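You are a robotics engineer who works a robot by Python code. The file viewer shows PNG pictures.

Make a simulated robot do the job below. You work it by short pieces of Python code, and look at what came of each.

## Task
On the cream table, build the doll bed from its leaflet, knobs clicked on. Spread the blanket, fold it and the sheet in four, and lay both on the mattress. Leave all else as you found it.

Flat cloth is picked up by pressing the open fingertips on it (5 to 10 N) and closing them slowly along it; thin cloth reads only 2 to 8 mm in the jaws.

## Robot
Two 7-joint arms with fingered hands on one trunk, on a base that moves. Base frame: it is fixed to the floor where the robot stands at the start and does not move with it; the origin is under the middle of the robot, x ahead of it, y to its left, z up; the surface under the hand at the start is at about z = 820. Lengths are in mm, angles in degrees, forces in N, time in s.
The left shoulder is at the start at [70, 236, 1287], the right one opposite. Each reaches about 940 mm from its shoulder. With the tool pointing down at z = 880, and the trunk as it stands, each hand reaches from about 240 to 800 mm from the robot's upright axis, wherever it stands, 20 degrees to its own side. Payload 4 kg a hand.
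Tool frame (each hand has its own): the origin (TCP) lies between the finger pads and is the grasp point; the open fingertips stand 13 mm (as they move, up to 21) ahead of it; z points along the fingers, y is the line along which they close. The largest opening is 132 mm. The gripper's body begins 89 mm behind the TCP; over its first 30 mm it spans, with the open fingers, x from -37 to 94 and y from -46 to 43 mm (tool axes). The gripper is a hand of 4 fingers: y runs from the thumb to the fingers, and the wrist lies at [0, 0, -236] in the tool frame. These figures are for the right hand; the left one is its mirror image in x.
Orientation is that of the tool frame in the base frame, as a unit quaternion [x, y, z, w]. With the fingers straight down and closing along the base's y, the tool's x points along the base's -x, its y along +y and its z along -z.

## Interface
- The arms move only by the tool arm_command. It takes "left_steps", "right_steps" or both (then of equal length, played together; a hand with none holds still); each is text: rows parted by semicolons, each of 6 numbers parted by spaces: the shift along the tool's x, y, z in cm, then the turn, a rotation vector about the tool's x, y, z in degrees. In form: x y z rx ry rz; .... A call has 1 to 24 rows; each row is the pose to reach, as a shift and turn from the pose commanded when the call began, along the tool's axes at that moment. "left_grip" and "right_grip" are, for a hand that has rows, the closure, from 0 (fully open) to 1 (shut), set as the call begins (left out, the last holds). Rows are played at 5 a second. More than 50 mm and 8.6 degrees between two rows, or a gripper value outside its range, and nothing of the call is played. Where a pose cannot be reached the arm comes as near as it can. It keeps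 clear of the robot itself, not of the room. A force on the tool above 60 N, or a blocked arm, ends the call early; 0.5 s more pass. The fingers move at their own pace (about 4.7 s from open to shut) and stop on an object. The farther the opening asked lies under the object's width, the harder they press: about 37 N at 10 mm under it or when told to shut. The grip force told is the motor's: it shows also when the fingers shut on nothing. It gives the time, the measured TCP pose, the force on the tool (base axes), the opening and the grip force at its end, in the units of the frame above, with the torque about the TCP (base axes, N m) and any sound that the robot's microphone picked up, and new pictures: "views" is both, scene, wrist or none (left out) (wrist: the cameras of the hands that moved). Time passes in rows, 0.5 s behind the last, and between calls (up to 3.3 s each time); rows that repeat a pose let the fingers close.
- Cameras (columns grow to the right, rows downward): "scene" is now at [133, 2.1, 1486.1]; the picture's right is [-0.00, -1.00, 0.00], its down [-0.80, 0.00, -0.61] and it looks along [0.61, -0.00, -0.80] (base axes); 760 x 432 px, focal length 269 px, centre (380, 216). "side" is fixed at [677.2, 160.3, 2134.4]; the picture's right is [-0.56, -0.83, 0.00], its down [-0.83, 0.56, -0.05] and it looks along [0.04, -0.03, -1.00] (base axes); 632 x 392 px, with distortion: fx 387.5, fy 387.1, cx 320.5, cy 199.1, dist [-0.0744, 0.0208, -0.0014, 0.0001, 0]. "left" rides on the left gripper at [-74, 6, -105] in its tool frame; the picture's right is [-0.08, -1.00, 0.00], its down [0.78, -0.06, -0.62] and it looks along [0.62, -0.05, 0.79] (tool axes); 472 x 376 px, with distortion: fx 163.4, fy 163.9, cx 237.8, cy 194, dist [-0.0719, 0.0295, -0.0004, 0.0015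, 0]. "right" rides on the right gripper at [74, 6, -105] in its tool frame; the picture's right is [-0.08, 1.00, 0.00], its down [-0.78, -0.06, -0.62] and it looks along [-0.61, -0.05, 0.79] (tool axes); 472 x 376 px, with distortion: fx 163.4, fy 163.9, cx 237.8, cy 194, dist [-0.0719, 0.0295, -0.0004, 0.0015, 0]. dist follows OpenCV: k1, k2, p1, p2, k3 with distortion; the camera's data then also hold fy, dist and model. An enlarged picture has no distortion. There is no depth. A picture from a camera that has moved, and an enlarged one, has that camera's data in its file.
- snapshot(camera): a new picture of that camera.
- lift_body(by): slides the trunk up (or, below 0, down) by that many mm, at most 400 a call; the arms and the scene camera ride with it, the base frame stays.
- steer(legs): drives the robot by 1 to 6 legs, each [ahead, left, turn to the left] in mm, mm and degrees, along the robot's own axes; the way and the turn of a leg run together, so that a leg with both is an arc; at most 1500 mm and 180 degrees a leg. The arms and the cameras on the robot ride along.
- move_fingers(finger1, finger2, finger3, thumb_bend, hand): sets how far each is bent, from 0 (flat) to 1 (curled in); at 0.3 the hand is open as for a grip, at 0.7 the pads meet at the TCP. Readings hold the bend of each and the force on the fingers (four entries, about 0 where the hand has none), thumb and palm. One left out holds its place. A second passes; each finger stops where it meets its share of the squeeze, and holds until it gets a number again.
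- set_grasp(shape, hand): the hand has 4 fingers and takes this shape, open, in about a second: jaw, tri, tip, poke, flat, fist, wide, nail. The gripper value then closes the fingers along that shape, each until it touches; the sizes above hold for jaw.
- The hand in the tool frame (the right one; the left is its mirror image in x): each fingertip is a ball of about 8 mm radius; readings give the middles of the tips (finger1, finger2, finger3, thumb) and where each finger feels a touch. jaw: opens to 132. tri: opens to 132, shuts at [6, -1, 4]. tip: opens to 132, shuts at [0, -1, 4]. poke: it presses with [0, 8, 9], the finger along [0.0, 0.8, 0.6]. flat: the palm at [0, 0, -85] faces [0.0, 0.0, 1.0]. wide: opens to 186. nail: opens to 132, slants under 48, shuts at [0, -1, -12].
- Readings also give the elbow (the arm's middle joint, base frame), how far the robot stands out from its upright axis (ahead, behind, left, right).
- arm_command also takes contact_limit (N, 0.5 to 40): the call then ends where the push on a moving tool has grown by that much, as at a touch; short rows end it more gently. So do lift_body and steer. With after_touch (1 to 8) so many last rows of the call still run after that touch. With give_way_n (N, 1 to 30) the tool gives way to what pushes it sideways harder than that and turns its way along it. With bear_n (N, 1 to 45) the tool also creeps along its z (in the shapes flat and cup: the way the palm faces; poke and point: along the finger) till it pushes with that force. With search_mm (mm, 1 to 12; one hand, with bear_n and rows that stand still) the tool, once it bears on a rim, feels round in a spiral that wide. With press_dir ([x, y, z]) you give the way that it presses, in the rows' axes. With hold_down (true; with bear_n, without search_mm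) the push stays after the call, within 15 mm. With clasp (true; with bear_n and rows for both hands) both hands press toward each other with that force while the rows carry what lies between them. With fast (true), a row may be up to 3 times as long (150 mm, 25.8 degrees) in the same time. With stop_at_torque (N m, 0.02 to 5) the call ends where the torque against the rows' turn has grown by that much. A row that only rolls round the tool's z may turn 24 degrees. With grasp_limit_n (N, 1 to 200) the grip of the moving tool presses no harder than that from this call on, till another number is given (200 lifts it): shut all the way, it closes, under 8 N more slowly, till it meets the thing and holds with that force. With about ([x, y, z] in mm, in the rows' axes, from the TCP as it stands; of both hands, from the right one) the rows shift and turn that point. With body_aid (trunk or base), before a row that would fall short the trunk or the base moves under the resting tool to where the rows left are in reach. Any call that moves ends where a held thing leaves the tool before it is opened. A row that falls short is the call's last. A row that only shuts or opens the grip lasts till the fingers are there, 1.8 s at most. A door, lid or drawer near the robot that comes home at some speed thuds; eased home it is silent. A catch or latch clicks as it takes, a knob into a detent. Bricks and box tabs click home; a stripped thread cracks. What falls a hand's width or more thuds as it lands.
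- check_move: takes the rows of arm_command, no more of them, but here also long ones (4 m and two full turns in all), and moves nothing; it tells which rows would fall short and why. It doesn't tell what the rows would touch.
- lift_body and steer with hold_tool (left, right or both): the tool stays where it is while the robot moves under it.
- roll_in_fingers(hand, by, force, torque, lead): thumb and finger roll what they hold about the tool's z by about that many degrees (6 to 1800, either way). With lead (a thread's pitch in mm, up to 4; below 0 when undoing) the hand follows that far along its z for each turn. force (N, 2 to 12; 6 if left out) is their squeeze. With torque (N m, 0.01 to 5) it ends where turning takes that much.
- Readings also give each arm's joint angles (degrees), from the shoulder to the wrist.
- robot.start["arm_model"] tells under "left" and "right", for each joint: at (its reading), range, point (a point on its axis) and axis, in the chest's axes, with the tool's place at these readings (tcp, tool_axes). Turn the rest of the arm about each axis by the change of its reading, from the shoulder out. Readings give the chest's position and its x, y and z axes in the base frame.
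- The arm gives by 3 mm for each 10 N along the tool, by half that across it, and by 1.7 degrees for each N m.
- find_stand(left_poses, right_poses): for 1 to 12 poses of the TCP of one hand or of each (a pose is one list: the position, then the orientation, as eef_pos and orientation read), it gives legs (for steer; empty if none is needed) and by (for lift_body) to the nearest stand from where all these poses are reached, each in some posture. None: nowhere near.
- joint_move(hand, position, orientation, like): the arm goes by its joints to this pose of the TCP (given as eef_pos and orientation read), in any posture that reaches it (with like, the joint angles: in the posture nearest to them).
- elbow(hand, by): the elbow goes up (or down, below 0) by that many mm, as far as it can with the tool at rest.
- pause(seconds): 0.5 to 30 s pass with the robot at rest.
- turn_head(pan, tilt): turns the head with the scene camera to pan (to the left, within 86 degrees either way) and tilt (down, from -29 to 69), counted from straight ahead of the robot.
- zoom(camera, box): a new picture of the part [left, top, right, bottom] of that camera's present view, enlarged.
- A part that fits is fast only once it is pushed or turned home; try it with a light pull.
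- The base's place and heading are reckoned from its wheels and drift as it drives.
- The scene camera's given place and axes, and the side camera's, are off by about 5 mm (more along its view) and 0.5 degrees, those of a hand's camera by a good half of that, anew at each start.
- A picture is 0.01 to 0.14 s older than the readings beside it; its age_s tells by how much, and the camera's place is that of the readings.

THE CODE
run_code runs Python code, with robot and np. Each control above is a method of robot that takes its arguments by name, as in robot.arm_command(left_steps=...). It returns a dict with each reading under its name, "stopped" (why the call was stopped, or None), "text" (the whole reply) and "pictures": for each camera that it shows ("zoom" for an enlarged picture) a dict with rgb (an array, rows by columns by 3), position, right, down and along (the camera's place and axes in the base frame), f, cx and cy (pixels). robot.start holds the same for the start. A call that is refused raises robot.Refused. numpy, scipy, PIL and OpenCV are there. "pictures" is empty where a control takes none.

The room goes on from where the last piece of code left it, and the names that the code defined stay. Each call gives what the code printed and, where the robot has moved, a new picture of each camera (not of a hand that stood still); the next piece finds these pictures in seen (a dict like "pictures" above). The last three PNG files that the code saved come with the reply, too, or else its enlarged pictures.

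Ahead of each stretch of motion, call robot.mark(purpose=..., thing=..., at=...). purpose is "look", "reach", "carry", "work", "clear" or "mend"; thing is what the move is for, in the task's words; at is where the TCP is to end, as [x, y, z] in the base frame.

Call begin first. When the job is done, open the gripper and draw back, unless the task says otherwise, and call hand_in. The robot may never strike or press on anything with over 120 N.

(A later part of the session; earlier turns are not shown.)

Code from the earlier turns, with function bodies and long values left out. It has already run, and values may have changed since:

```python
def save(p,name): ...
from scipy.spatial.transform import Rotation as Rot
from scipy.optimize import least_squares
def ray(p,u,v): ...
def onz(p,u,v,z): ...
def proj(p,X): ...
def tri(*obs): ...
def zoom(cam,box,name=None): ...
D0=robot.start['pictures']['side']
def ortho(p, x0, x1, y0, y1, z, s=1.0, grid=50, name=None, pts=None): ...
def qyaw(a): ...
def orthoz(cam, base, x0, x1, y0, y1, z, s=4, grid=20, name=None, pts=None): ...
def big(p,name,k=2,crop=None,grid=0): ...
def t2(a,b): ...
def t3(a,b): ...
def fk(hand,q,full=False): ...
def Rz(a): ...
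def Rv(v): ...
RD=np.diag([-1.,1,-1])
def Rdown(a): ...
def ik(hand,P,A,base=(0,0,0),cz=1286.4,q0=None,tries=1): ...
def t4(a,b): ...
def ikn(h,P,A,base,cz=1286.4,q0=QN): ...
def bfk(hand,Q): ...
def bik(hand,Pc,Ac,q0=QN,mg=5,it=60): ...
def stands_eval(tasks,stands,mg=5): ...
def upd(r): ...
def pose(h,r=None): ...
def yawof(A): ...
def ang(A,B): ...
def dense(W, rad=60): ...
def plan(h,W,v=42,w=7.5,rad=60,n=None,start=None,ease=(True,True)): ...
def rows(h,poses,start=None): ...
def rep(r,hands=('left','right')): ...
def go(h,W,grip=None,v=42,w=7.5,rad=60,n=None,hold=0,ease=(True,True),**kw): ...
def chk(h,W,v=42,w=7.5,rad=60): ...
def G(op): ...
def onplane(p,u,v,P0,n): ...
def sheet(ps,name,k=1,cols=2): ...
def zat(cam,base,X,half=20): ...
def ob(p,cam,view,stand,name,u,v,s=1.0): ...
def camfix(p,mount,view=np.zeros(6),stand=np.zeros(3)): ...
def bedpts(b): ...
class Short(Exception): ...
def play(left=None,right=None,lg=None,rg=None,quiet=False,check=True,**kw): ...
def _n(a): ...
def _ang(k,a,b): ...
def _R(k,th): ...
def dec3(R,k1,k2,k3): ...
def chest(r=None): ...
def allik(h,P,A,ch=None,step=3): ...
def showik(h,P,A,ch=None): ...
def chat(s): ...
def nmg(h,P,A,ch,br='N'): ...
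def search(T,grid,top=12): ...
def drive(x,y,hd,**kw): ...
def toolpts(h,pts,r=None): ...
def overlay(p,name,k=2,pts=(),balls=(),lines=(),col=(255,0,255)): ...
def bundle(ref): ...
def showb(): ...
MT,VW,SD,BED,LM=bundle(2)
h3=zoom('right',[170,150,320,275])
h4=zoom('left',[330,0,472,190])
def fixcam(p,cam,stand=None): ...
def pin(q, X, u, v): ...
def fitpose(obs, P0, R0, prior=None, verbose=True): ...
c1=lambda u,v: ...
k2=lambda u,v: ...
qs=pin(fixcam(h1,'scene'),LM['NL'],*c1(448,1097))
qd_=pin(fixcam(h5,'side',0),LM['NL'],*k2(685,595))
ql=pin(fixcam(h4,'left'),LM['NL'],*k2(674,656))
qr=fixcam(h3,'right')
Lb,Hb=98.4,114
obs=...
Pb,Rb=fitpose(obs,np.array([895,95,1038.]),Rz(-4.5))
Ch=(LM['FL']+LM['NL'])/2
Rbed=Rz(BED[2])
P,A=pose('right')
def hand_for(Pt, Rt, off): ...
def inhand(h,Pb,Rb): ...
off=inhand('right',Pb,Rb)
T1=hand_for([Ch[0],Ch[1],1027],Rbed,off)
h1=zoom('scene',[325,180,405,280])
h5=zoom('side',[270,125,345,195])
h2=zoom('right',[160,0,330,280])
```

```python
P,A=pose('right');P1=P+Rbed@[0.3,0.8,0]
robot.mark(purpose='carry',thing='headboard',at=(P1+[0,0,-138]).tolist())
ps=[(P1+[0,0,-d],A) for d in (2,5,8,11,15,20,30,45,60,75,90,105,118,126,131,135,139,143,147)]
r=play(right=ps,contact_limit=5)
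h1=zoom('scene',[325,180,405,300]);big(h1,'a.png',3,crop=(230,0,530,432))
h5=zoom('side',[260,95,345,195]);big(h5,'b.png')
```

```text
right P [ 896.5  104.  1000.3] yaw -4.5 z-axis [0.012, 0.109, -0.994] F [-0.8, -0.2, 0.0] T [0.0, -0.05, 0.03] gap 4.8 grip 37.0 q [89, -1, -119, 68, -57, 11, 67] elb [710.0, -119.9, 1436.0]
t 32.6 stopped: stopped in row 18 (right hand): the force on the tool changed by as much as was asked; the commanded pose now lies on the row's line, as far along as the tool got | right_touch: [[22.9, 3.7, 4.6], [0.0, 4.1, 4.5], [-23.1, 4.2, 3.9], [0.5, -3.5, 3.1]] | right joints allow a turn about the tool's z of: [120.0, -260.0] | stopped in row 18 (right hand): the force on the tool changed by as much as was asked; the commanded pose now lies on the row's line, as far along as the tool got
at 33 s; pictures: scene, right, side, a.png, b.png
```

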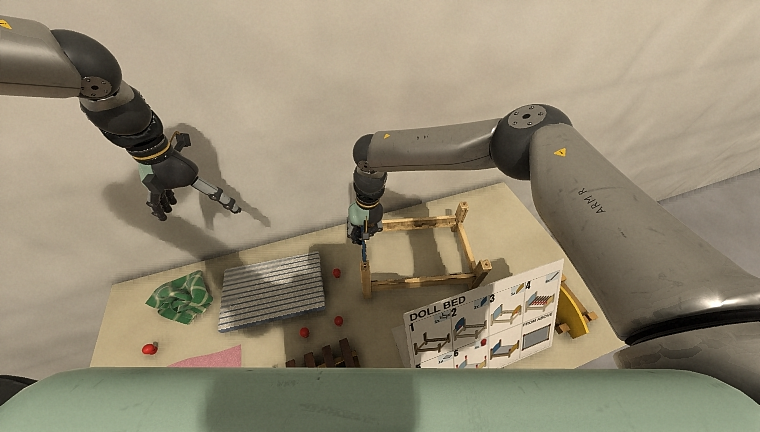

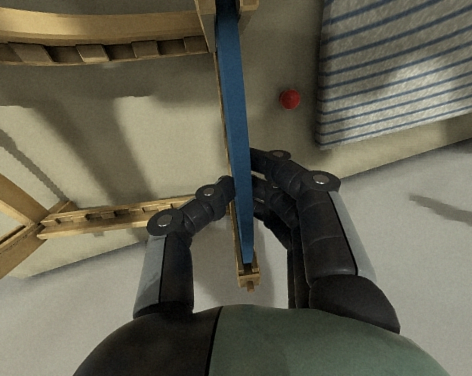

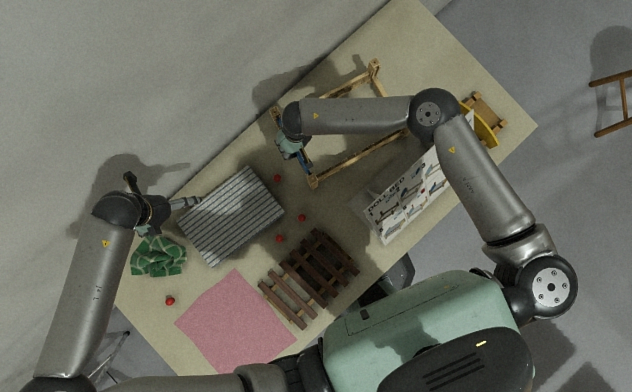

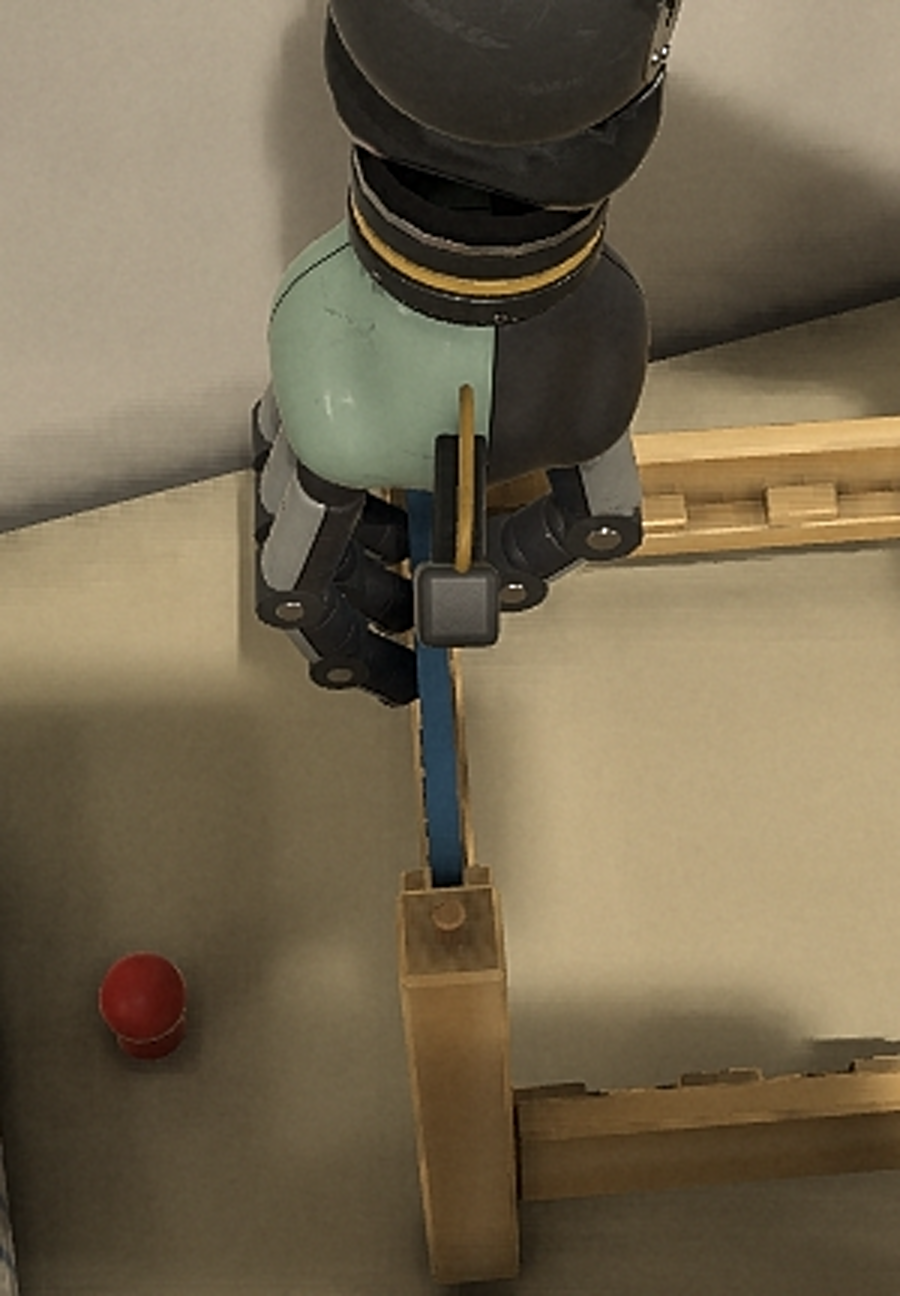

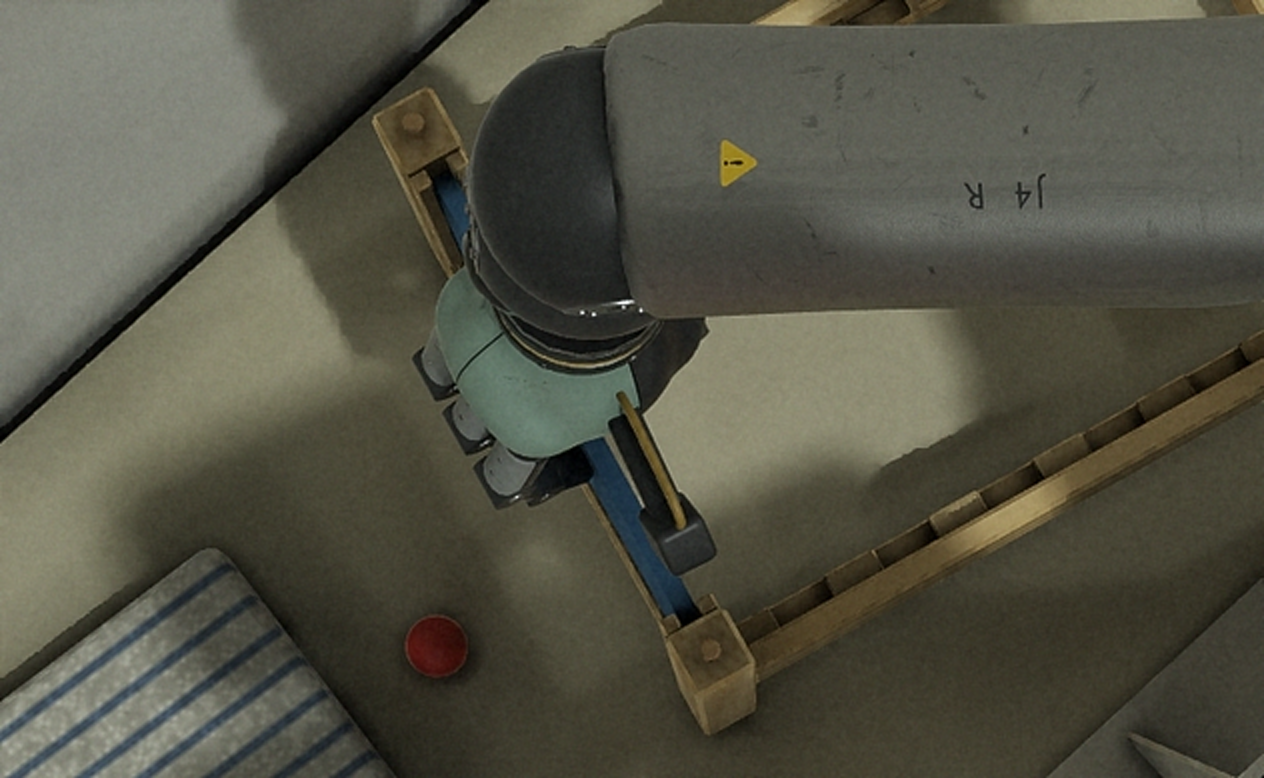

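```python
P,A=pose('right')
def Rtilt(yaw,t): return Rz(yaw)@Rv([t,0,0])@RD   # t>0: fingers lean to the left (+y)
print(np.round(Rtilt(-4.5,6.3)[:,2],3))
Ay=Rtilt(8.9,6.3)
W=[(P+[0,0,90],A),([865,-440,1080],Rtilt(4,6.3)),([720,-465,1000],Ay),([646,-449,975],Ay),([646,-447,962],Ay)]
ps=plan('right',W,v=48,rad=[30,120,60,10]);print(len(ps))
print(robot.check_move(right_steps=rows('right',ps))['text'])
robot.mark(purpose='clear',thing='headboard',at=(P+[0,0,90]).tolist())
r=play(right=[(P,A)],rg=G(42))
robot.mark(purpose='reach',thing='footboard',at=[646,-446,895])
r=play(right=ps)
y1=zoom('right',[150,0,330,260]);big(y1,'a.png',3)
```

```text
[ 0.   0.1 -1. ]
20
every row is in reach
right fingertips at the last pose, as now bent (base frame): [[620.0, -440.0, 956.0], [643.0, -437.0, 956.0], [666.0, -433.0, 956.0], [646.0, -456.0, 956.0]]
right P [ 896.6  104.  1000.2] yaw -4.5 z-axis [0.012, 0.109, -0.994] F [-0.2, 0.1, -0.5] T [0.01, -0.03, 0.0] gap 43.2 grip 0.0 q [89, -1, -119, 68, -57, 11, 67] elb [710.0, -119.9, 1436.0]
t 34.2 stopped: None | left_mean force: [-0.19, 0.42, -0.03] | right_mean force: [-0.3, -0.09, -0.17] | right joints allow a turn about the tool's z of: [120.0, -260.0]
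right P [ 644.9 -446.3  960.9] yaw 8.7 z-axis [-0.014, 0.109, -0.994] F [-0.1, -0.3, -0.6] T [0.08, -0.03, 0.0] gap 43.7 grip 0.1 q [88, 76, -123, 86, -56, 8, -8] elb [414.1, -437.1, 1433.9]
t 39.3 stopped: None | right joints allow a turn about the tool's z of: [180.0, -170.0]
at 39 s; pictures: scene, right, side, a.png
```

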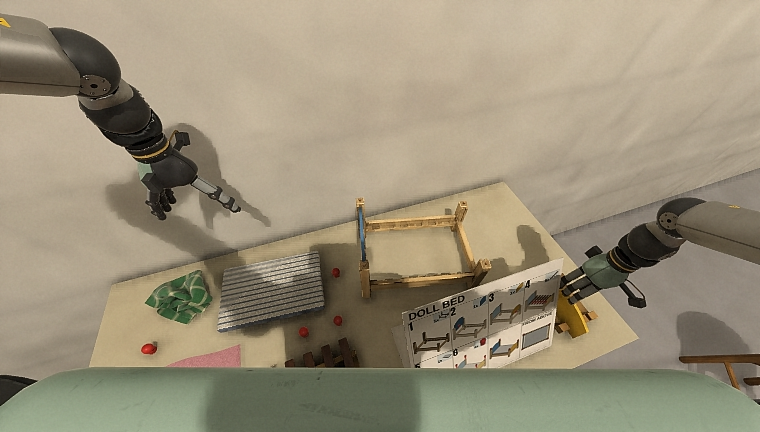

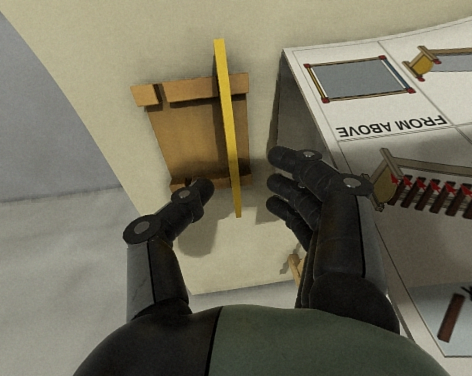

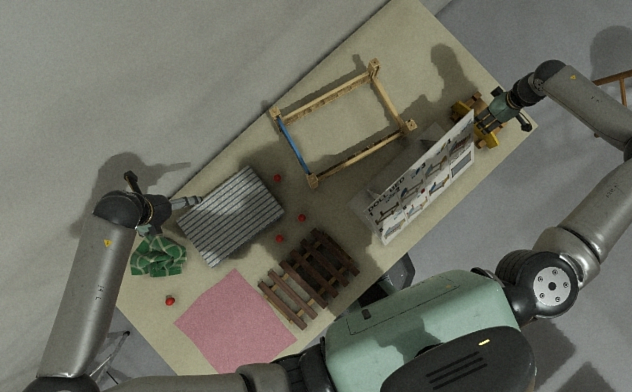

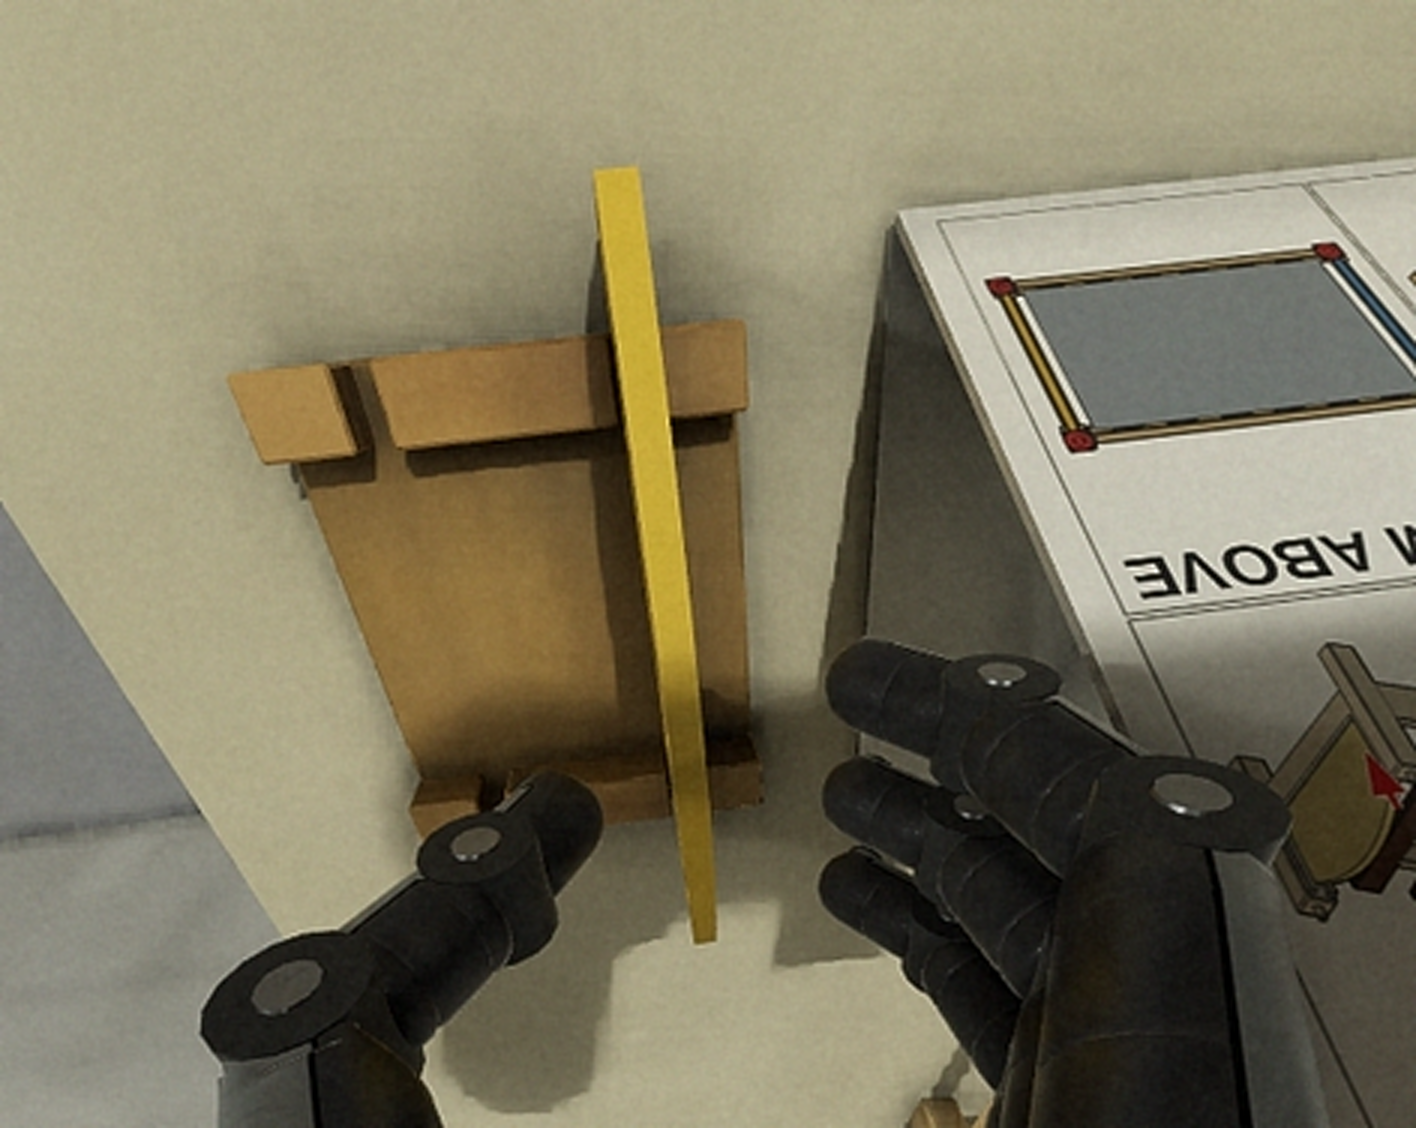

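```python
k3=lambda u,v:((u+.5)/3-.5,(v+.5)/3-.5)
q=fixcam(y1,'right');zt=896
n_=(onz(q,*k3(594,170),zt)+onz(q,*k3(638,166),zt))/2;f_=(onz(q,*k3(694,943),zt)+onz(q,*k3(716,941),zt))/2
cy_=(n_+f_)/2;yw=np.degrees(np.arctan2(*(f_-n_)[[1,0]]));print(n_,f_,cy_,np.linalg.norm(n_-f_),yw)
assert np.linalg.norm(cy_[:2]-[646,-446])<6 and abs(yw-8.9)<1
Ay=Rtilt(yw,6.3);Pg=np.array([cy_[0],cy_[1]+0.3,892])
robot.mark(purpose='reach',thing='footboard',at=Pg.tolist())
r=go('right',[(Pg+[0,0,45],Ay),(Pg,Ay)],grip=G(28),v=25,rad=15)
r=play(right=[pose('right')],rg=1.0)
print(r['right_fingertips'],r['right_finger forces'])
Pg,Ag=pose('right');offy=inhand('right',np.array([cy_[0],cy_[1],831.5]),Rz(yw));print(offy[0])
```

```text
[ 549.4 -463.3  896. ] [ 742.1 -433.2  896. ] [ 645.8 -448.2  896. ] 195.03397548830216 8.903669883877424
right P [ 645.2 -447.3  891.4] yaw 8.7 z-axis [-0.016, 0.111, -0.994] F [-0.2, -0.1, -0.5] T [0.04, -0.03, 0.0] gap 27.1 grip 0.0 q [77, 69, -124, 78, -45, 10, -7] elb [448.9, -427.0, 1404.0]
t 40.8 stopped: None | right joints allow a turn about the tool's z of: [190.0, -170.0]
right P [ 645.1 -447.3  891.2] yaw 8.7 z-axis [-0.014, 0.111, -0.994] F [-0.2, -0.1, -0.5] T [0.05, -0.03, -0.01] gap 3.5 grip 37.3 q [77, 69, -124, 78, -45, 10, -7] elb [448.0, -427.0, 1404.0]
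t 42.6 stopped: None | left_mean force: [0.01, 0.38, 0.1] | right_mean force: [-0.2, -0.12, -0.27] | right_touch: [[23.0, 2.2, 4.8], [-0.2, 3.0, 4.9], [-23.2, 3.0, 3.7], [-0.3, -6.0, 2.8]] | right joints allow a turn about the tool's z of: [190.0, -170.0]
[[23.1, 7.3, 4.6], [0.1, 7.8, 5.2], [-22.9, 7.8, 5.2], [0.3, -10.8, 3.9]] [11.8, 11.6, 11.3, 0.0, 34.8, 0.1]
[-0.4 -7.7 59.2]
at 43 s; pictures: scene, right, side
```

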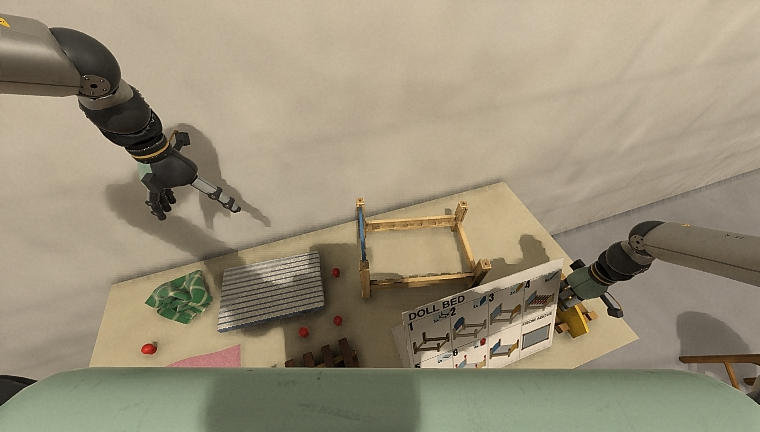

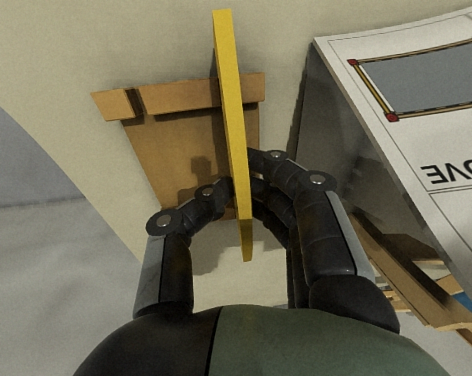

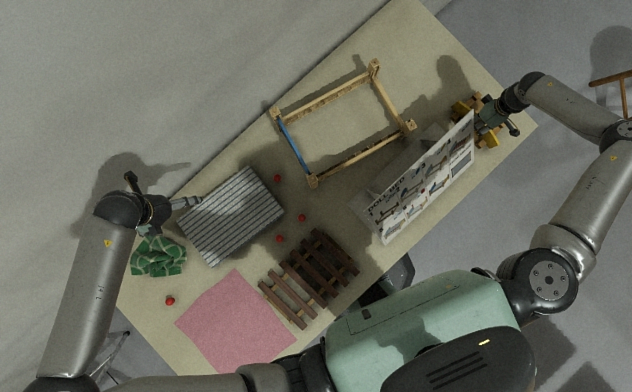

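```python
Cf=(LM['FR']+LM['NR'])/2
T1=hand_for([Cf[0],Cf[1],979],Rbed,offy);print(T1[0])
P,A=pose('right')
robot.mark(purpose='carry',thing='footboard',at=(T1[0]-[0,0,86]).tolist())
W=[(P+[0,-2,70],A),([850,-460,1060],Rtilt(3,6.3)),(T1[0]+[0,0,25],T1[1]),T1]
ps=[(P+[0,0,12],A)]+plan('right',W,v=46,rad=[30,100,15]);print(len(ps))
r=play(right=ps+[ps[-1]])
print(r['right_fingertips'])
f1=zoom('scene',[440,170,530,300]);big(f1,'a.png',3,crop=(200,0,560,432))
f2=zoom('side',[355,50,440,145]);big(f2,'b.png')
f3=zoom('right',[160,0,330,280]);big(f3,'c.png',3)
```

```text
[ 867.8 -240.4 1038.7]
14
right P [ 867.7 -239.6 1038.7] yaw -4.5 z-axis [0.01, 0.111, -0.994] F [-0.1, -0.3, -1.3] T [0.08, -0.02, -0.01] gap 3.7 grip 37.2 q [88, 42, -106, 78, -69, 8, 31] elb [599.0, -349.1, 1437.9]
t 45.9 stopped: None | right_touch: [[23.5, 1.5, 5.1], [0.1, 3.1, 3.7], [-23.1, 2.4, 4.6], [0.7, -5.3, 4.3]] | right joints allow a turn about the tool's z of: [150.0, -220.0]
[[23.1, 7.3, 4.6], [0.1, 7.8, 5.2], [-22.9, 7.8, 5.2], [0.3, -10.8, 3.9]]
at 46 s; pictures: scene, right, side, a.png, b.png, c.png
```

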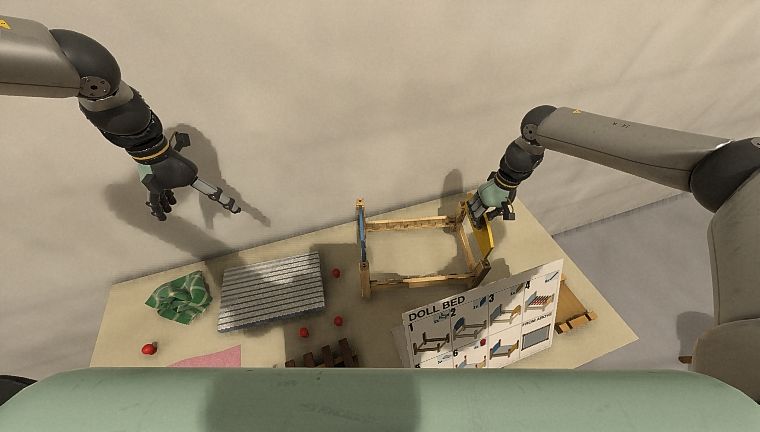

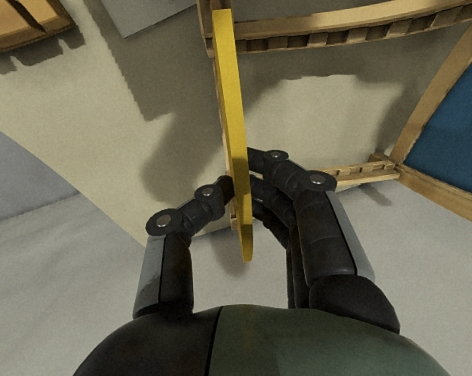

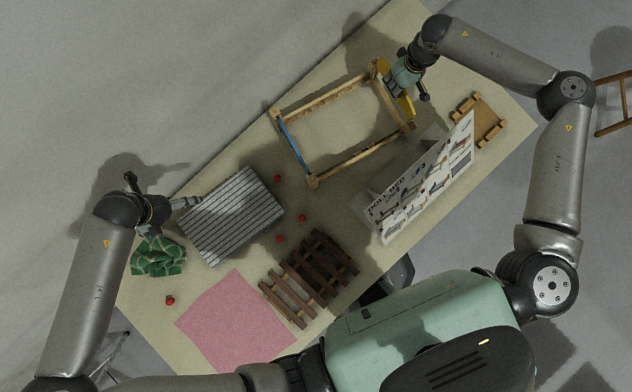

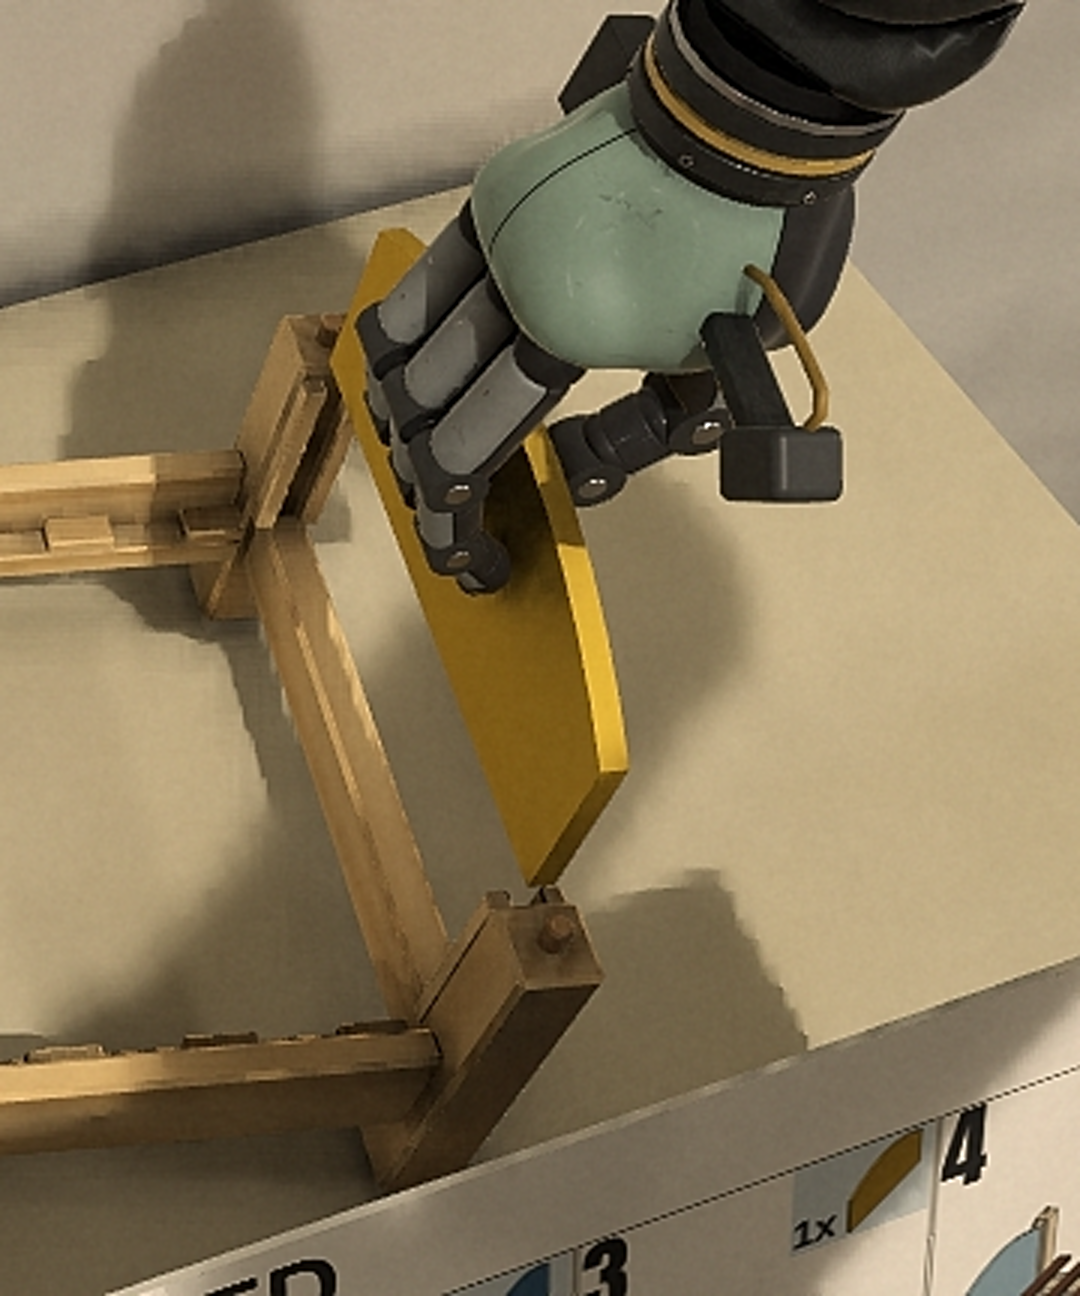

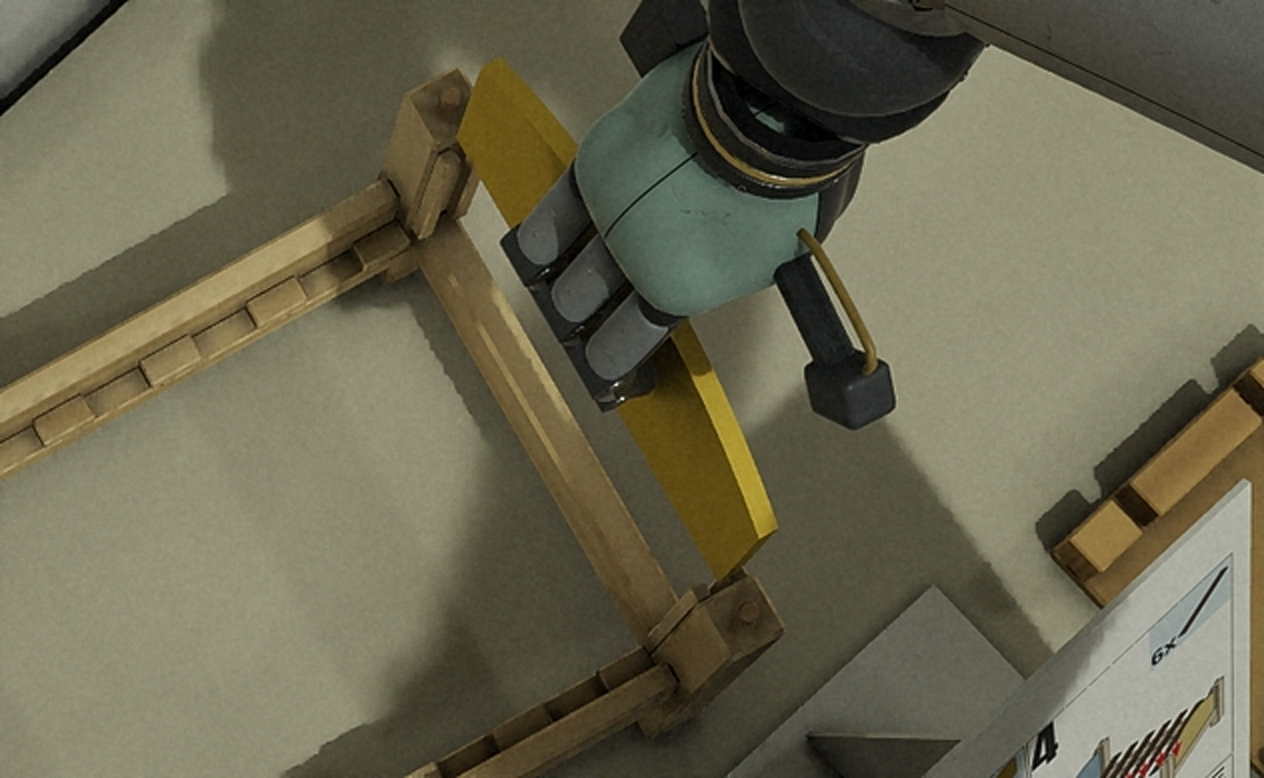

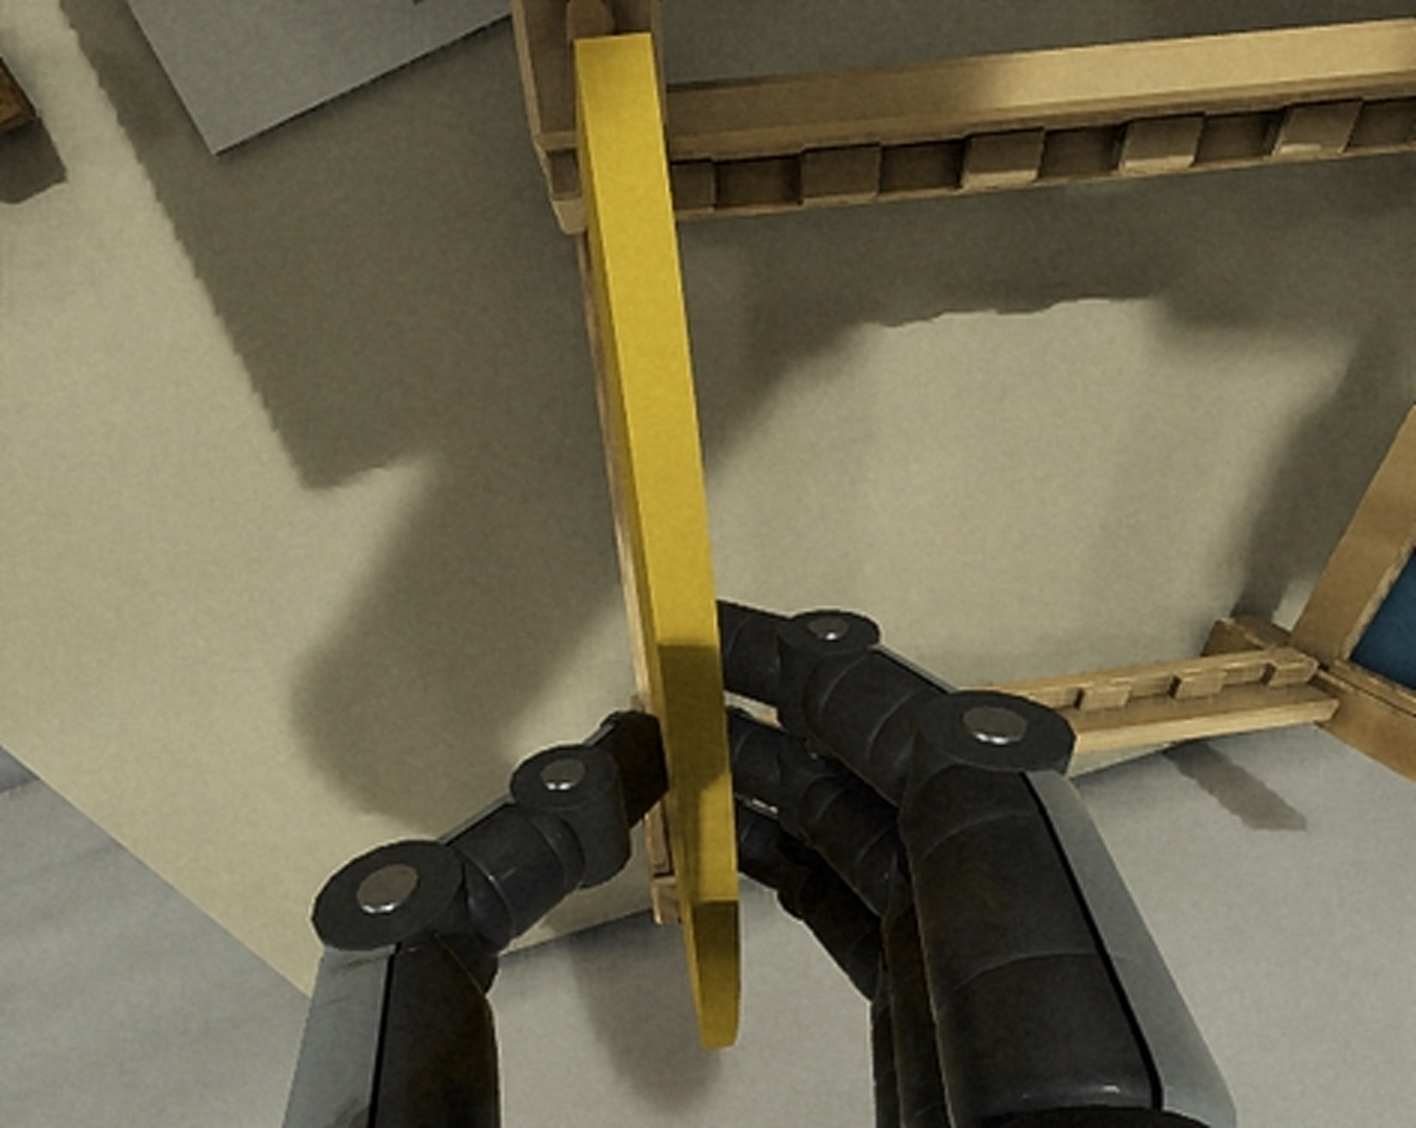

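```python
qS=camfix(seen['scene'],MT['scene']);qD=camfix(D0,MT['side'],stand=SD[0])
g1=zat('scene',qS,LM['NR']+[8,0,15],28);g2=zat('scene',qS,LM['FR']+[-8,0,15],28)
g3=zat('side',qD,LM['NR']+[8,0,15],24);g4=zat('side',qD,LM['FR']+[-8,0,15],24)
print(sheet([g1['rgb'][:,190:570],g2['rgb'][:,190:570]],'a.png',2))
print(sheet([g3['rgb'][:,130:500],g4['rgb'][:,130:500]],'b.png',2))
g5=zoom('right',[185,0,255,60]);g6=zoom('right',[205,195,275,270]);print(sheet([g5,g6],'c.png',1.5))
```

```text
(760, 864)
(740, 778)
(708, 564)
at 46 s; pictures: a.png, b.png, c.png
```

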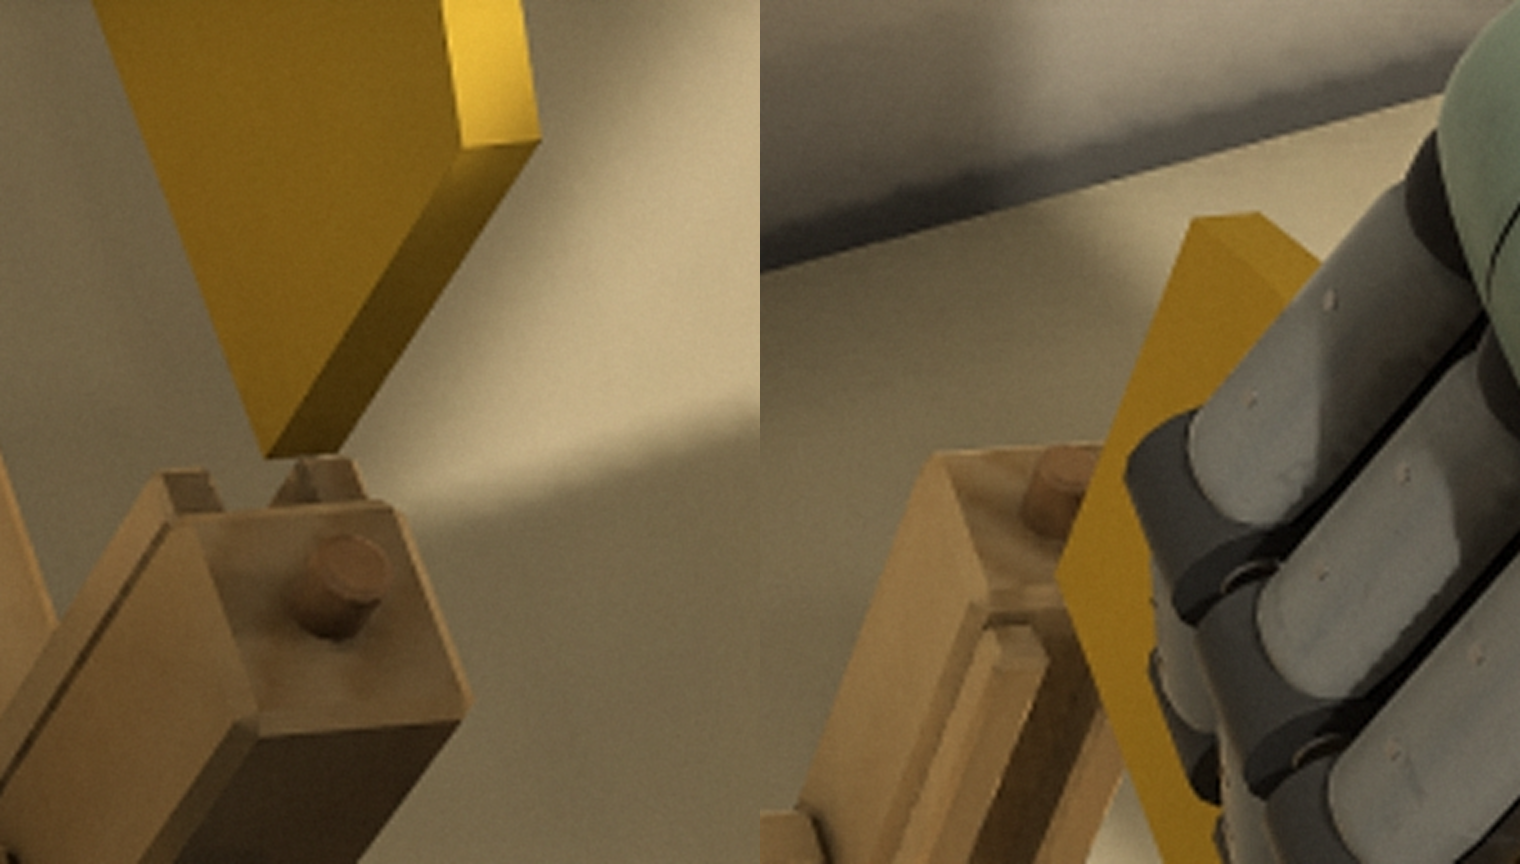

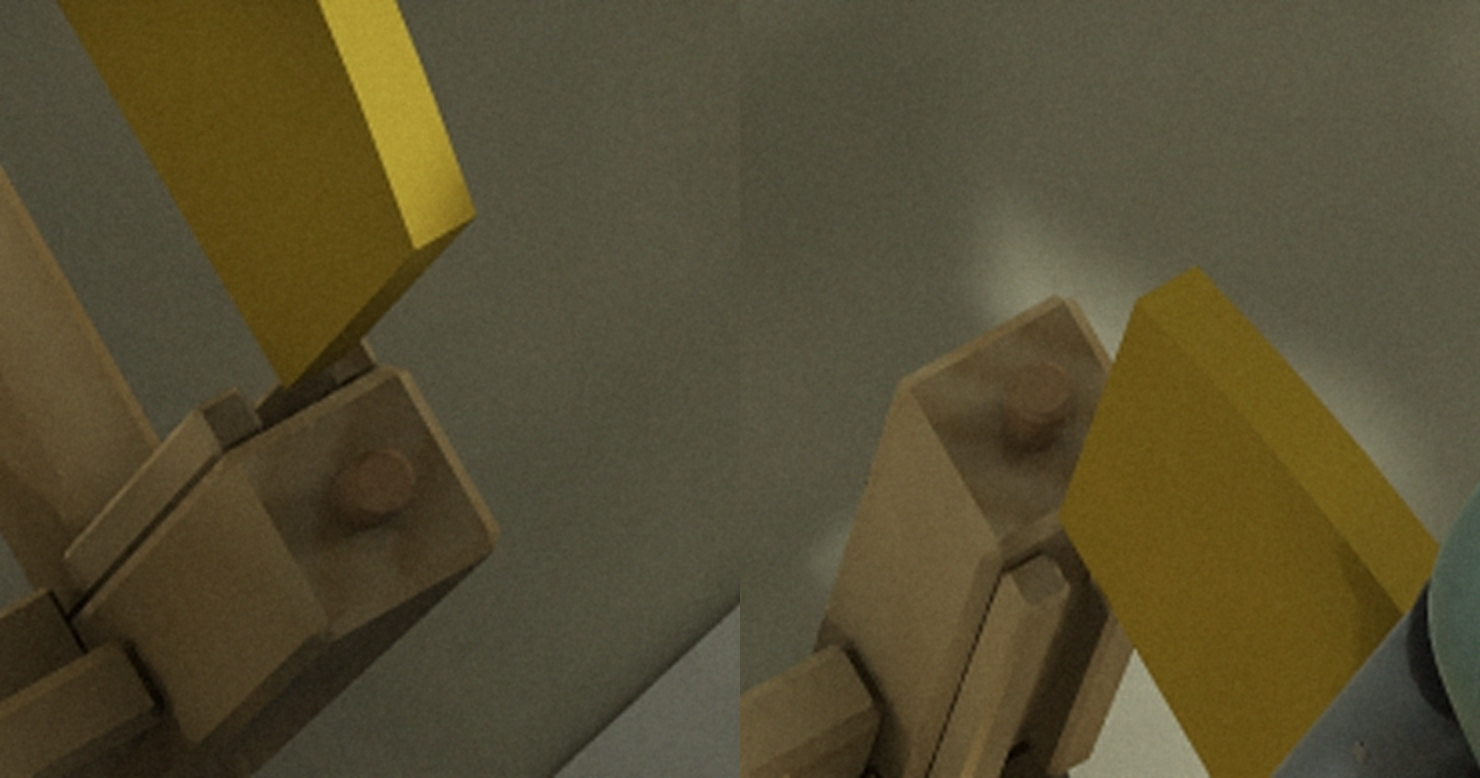

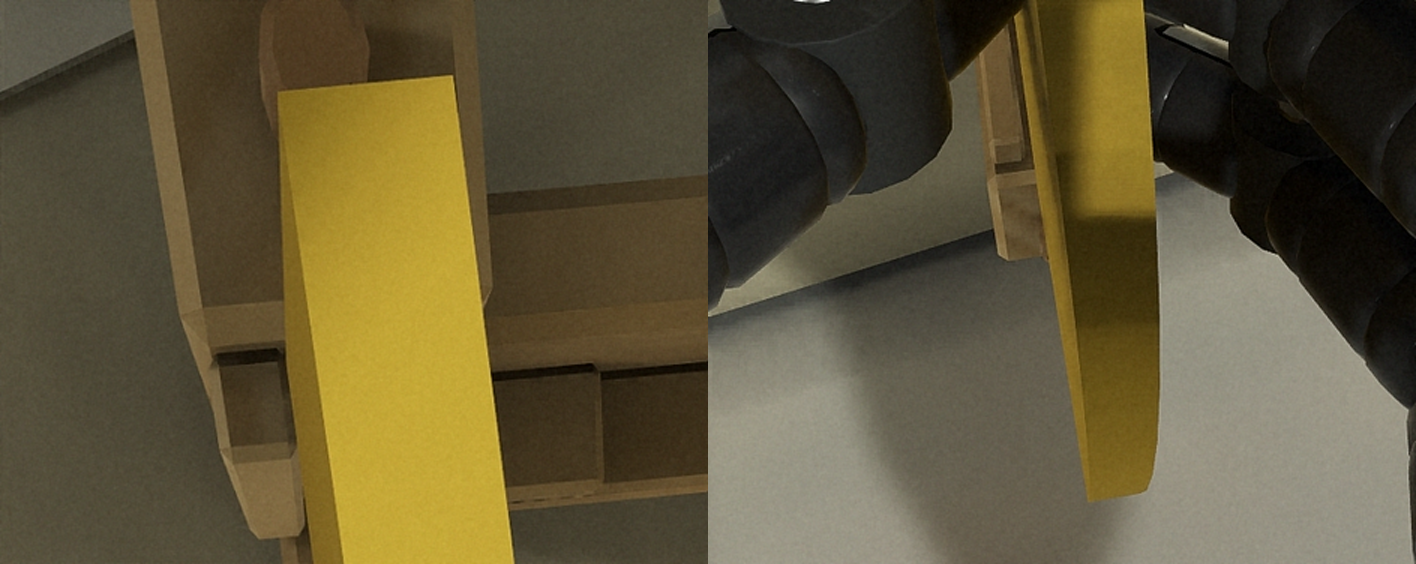

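```python
cs=lambda u,v,o=0:((u-o+.5)/2-.5+190,(v+.5)/2-.5)
cd=lambda u,v,o=0:((u-o+.5)/2-.5+130,(v+.5)/2-.5)
a1=pin(fixcam(g1,'scene'),LM['NR'],*cs(352,565));a2=pin(fixcam(g2,'scene'),LM['FR'],*cs(1068,469,760))
a3=pin(fixcam(g3,'side',0),LM['NR'],*cd(384,477));a4=pin(fixcam(g4,'side',0),LM['FR'],*cd(1041,390,740))
Hy=64
obs=[(a1,[-Lb,4,Hy],*cs(461,149),.3),(a1,[-Lb,-4,Hy],*cs(541,141),.3),(a1,[-Lb,4,0],*cs(267,459),.3),(a1,[-Lb,-4,0],*cs(338,453),.3),
(a2,[Lb,4,Hy],*cs(1191,218,760),.3),(a2,[Lb,-4,Hy],*cs(1257,211,760),.3),(a2,[Lb,4,0],*cs(1055,573,760),.3),
(a3,[-Lb,4,Hy],*cd(414,251),.3),(a3,[-Lb,-4,Hy],*cd(477,215),.3),(a3,[-Lb,4,0],*cd(286,389),.3),
(a4,[Lb,4,Hy],*cd(1136,299,740),.3),(a4,[Lb,-4,Hy],*cd(1198,266,740),.3),(a4,[Lb,4,0],*cd(1059,519,740),.3)]
for Lq in (98.4,97.8):
    ob2=[(q,[np.sign(M[0])*Lq,M[1],M[2]],u,v,s) for q,M,u,v,s in obs]
    Pb,Rb=fitpose(ob2,np.array([868,-241,979.]),Rz(-4.5))
    print('in bed axes',Rbed.T@(Pb-Cf),'rot',np.round(np.degrees(Rot.from_matrix(Rbed.T@Rb).as_rotvec()),2))
P,A=pose('right');print('in tool',A.T@(Pb-P))
# wrist: right face of the board against the right strip's inner edge
kk=lambda u,v,o=0:((u-o+.5)/1.5-.5,(v+.5)/1.5-.5)
w5=fixcam(g5,'right');w6=fixcam(g6,'right')
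print('near: strip inner',Rbed.T@(onz(w5,*kk(291,420),969)-LM['NR']),'board',Rbed.T@(onz(w5,*kk(298,420),979)-LM['NR']))
print('far: strip inner',Rbed.T@(onz(w6,*kk(1023,152,708),969)-LM['FR']),'board',Rbed.T@(onz(w6,*kk(1034,170,708),979)-LM['FR']))
```

```text
pin offset mm [-0.4 -0.2]
   pin offset mm [-0.8  0.1]
   pin offset mm [ 0.2 -0.2]
   pin offset mm [-0.5  0. ]
res [-0.48 -0.43 -1.07 -0.14 -1.25 -1.3  -0.48 -1.59 -0.11  0.89  0.47  1.54 -0.1  -0.74  1.43  0.1   0.89  0.47  1.3  -0.08  0.5   1.05 -0.17  0.64 -0.15 -1.07] sd [0.19 0.21 0.37 0.16 0.1  0.06]
in bed axes [ 0.6  0.3 -2.8] rot [-0.6 -0.2  0.5]
res [-0.57 -0.31 -1.19 -0.11 -1.55 -2.68 -0.83 -3.06  0.28  1.17  0.88  1.73  0.01 -1.45  1.3  -0.32  0.73 -0.04  0.64 -2.03  1.36  3.34  0.68  2.83  0.13 -0.18] sd [0.19 0.21 0.37 0.16 0.11 0.06]
in bed axes [ 0.6  0.3 -2.4] rot [-0.7 -0.6  0.6]
in tool [-1.2 -8.2 59.9]
near: strip inner [ 18.4  -5.5 -11.7] board [19.6 -4.9 -1.7]
far: strip inner [-14.8  -5.4 -11.7] board [-19.6  -3.8  -1.7]
at 46 s; pictures: none, as the robot has not moved
```

```python
Pb,Rb=fitpose(obs,np.array([868,-241,979.]),Rz(-4.5),verbose=False)
off=inhand('right',Pb,Rb)
robot.mark(purpose='carry',thing='footboard',at=[868,-240,953])
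ps=[hand_for([Cf[0],Cf[1],z],Rbed,off) for z in (976,974,972,969,966,962,955,945,930,915,905,899,895,891,887,883)]
r=play(right=ps,contact_limit=5)
f2=zoom('side',[355,50,440,145]);big(f2,'b.png')
f1=zoom('scene',[440,170,530,300]);big(f1,'a.png',3,crop=(200,0,560,432))
```

```text
right P [ 867.7 -239.9  953.4] yaw -4.9 z-axis [0.011, 0.119, -0.993] F [-0.9, -0.5, 0.4] T [0.06, -0.02, -0.01] gap 3.9 grip 36.8 q [79, 38, -108, 68, -61, 7, 27] elb [610.2, -331.0, 1390.0]
t 50.9 stopped: stopped in row 16 (right hand): the force on the tool changed by as much as was asked; the commanded pose now lies on the row's line, as far along as the tool got | right_touch: [[23.2, 2.1, 5.3], [-0.4, 2.4, 4.4], [-23.2, 3.7, 3.9], [0.1, -4.8, 4.5]] | right joints allow a turn about the tool's z of: [160.0, -220.0] | stopped in row 16 (right hand): the force on the tool changed by as much as was asked; the commanded pose now lies on the row's line, as far along as the tool got
at 51 s; pictures: scene, right, side, b.png, a.png
```

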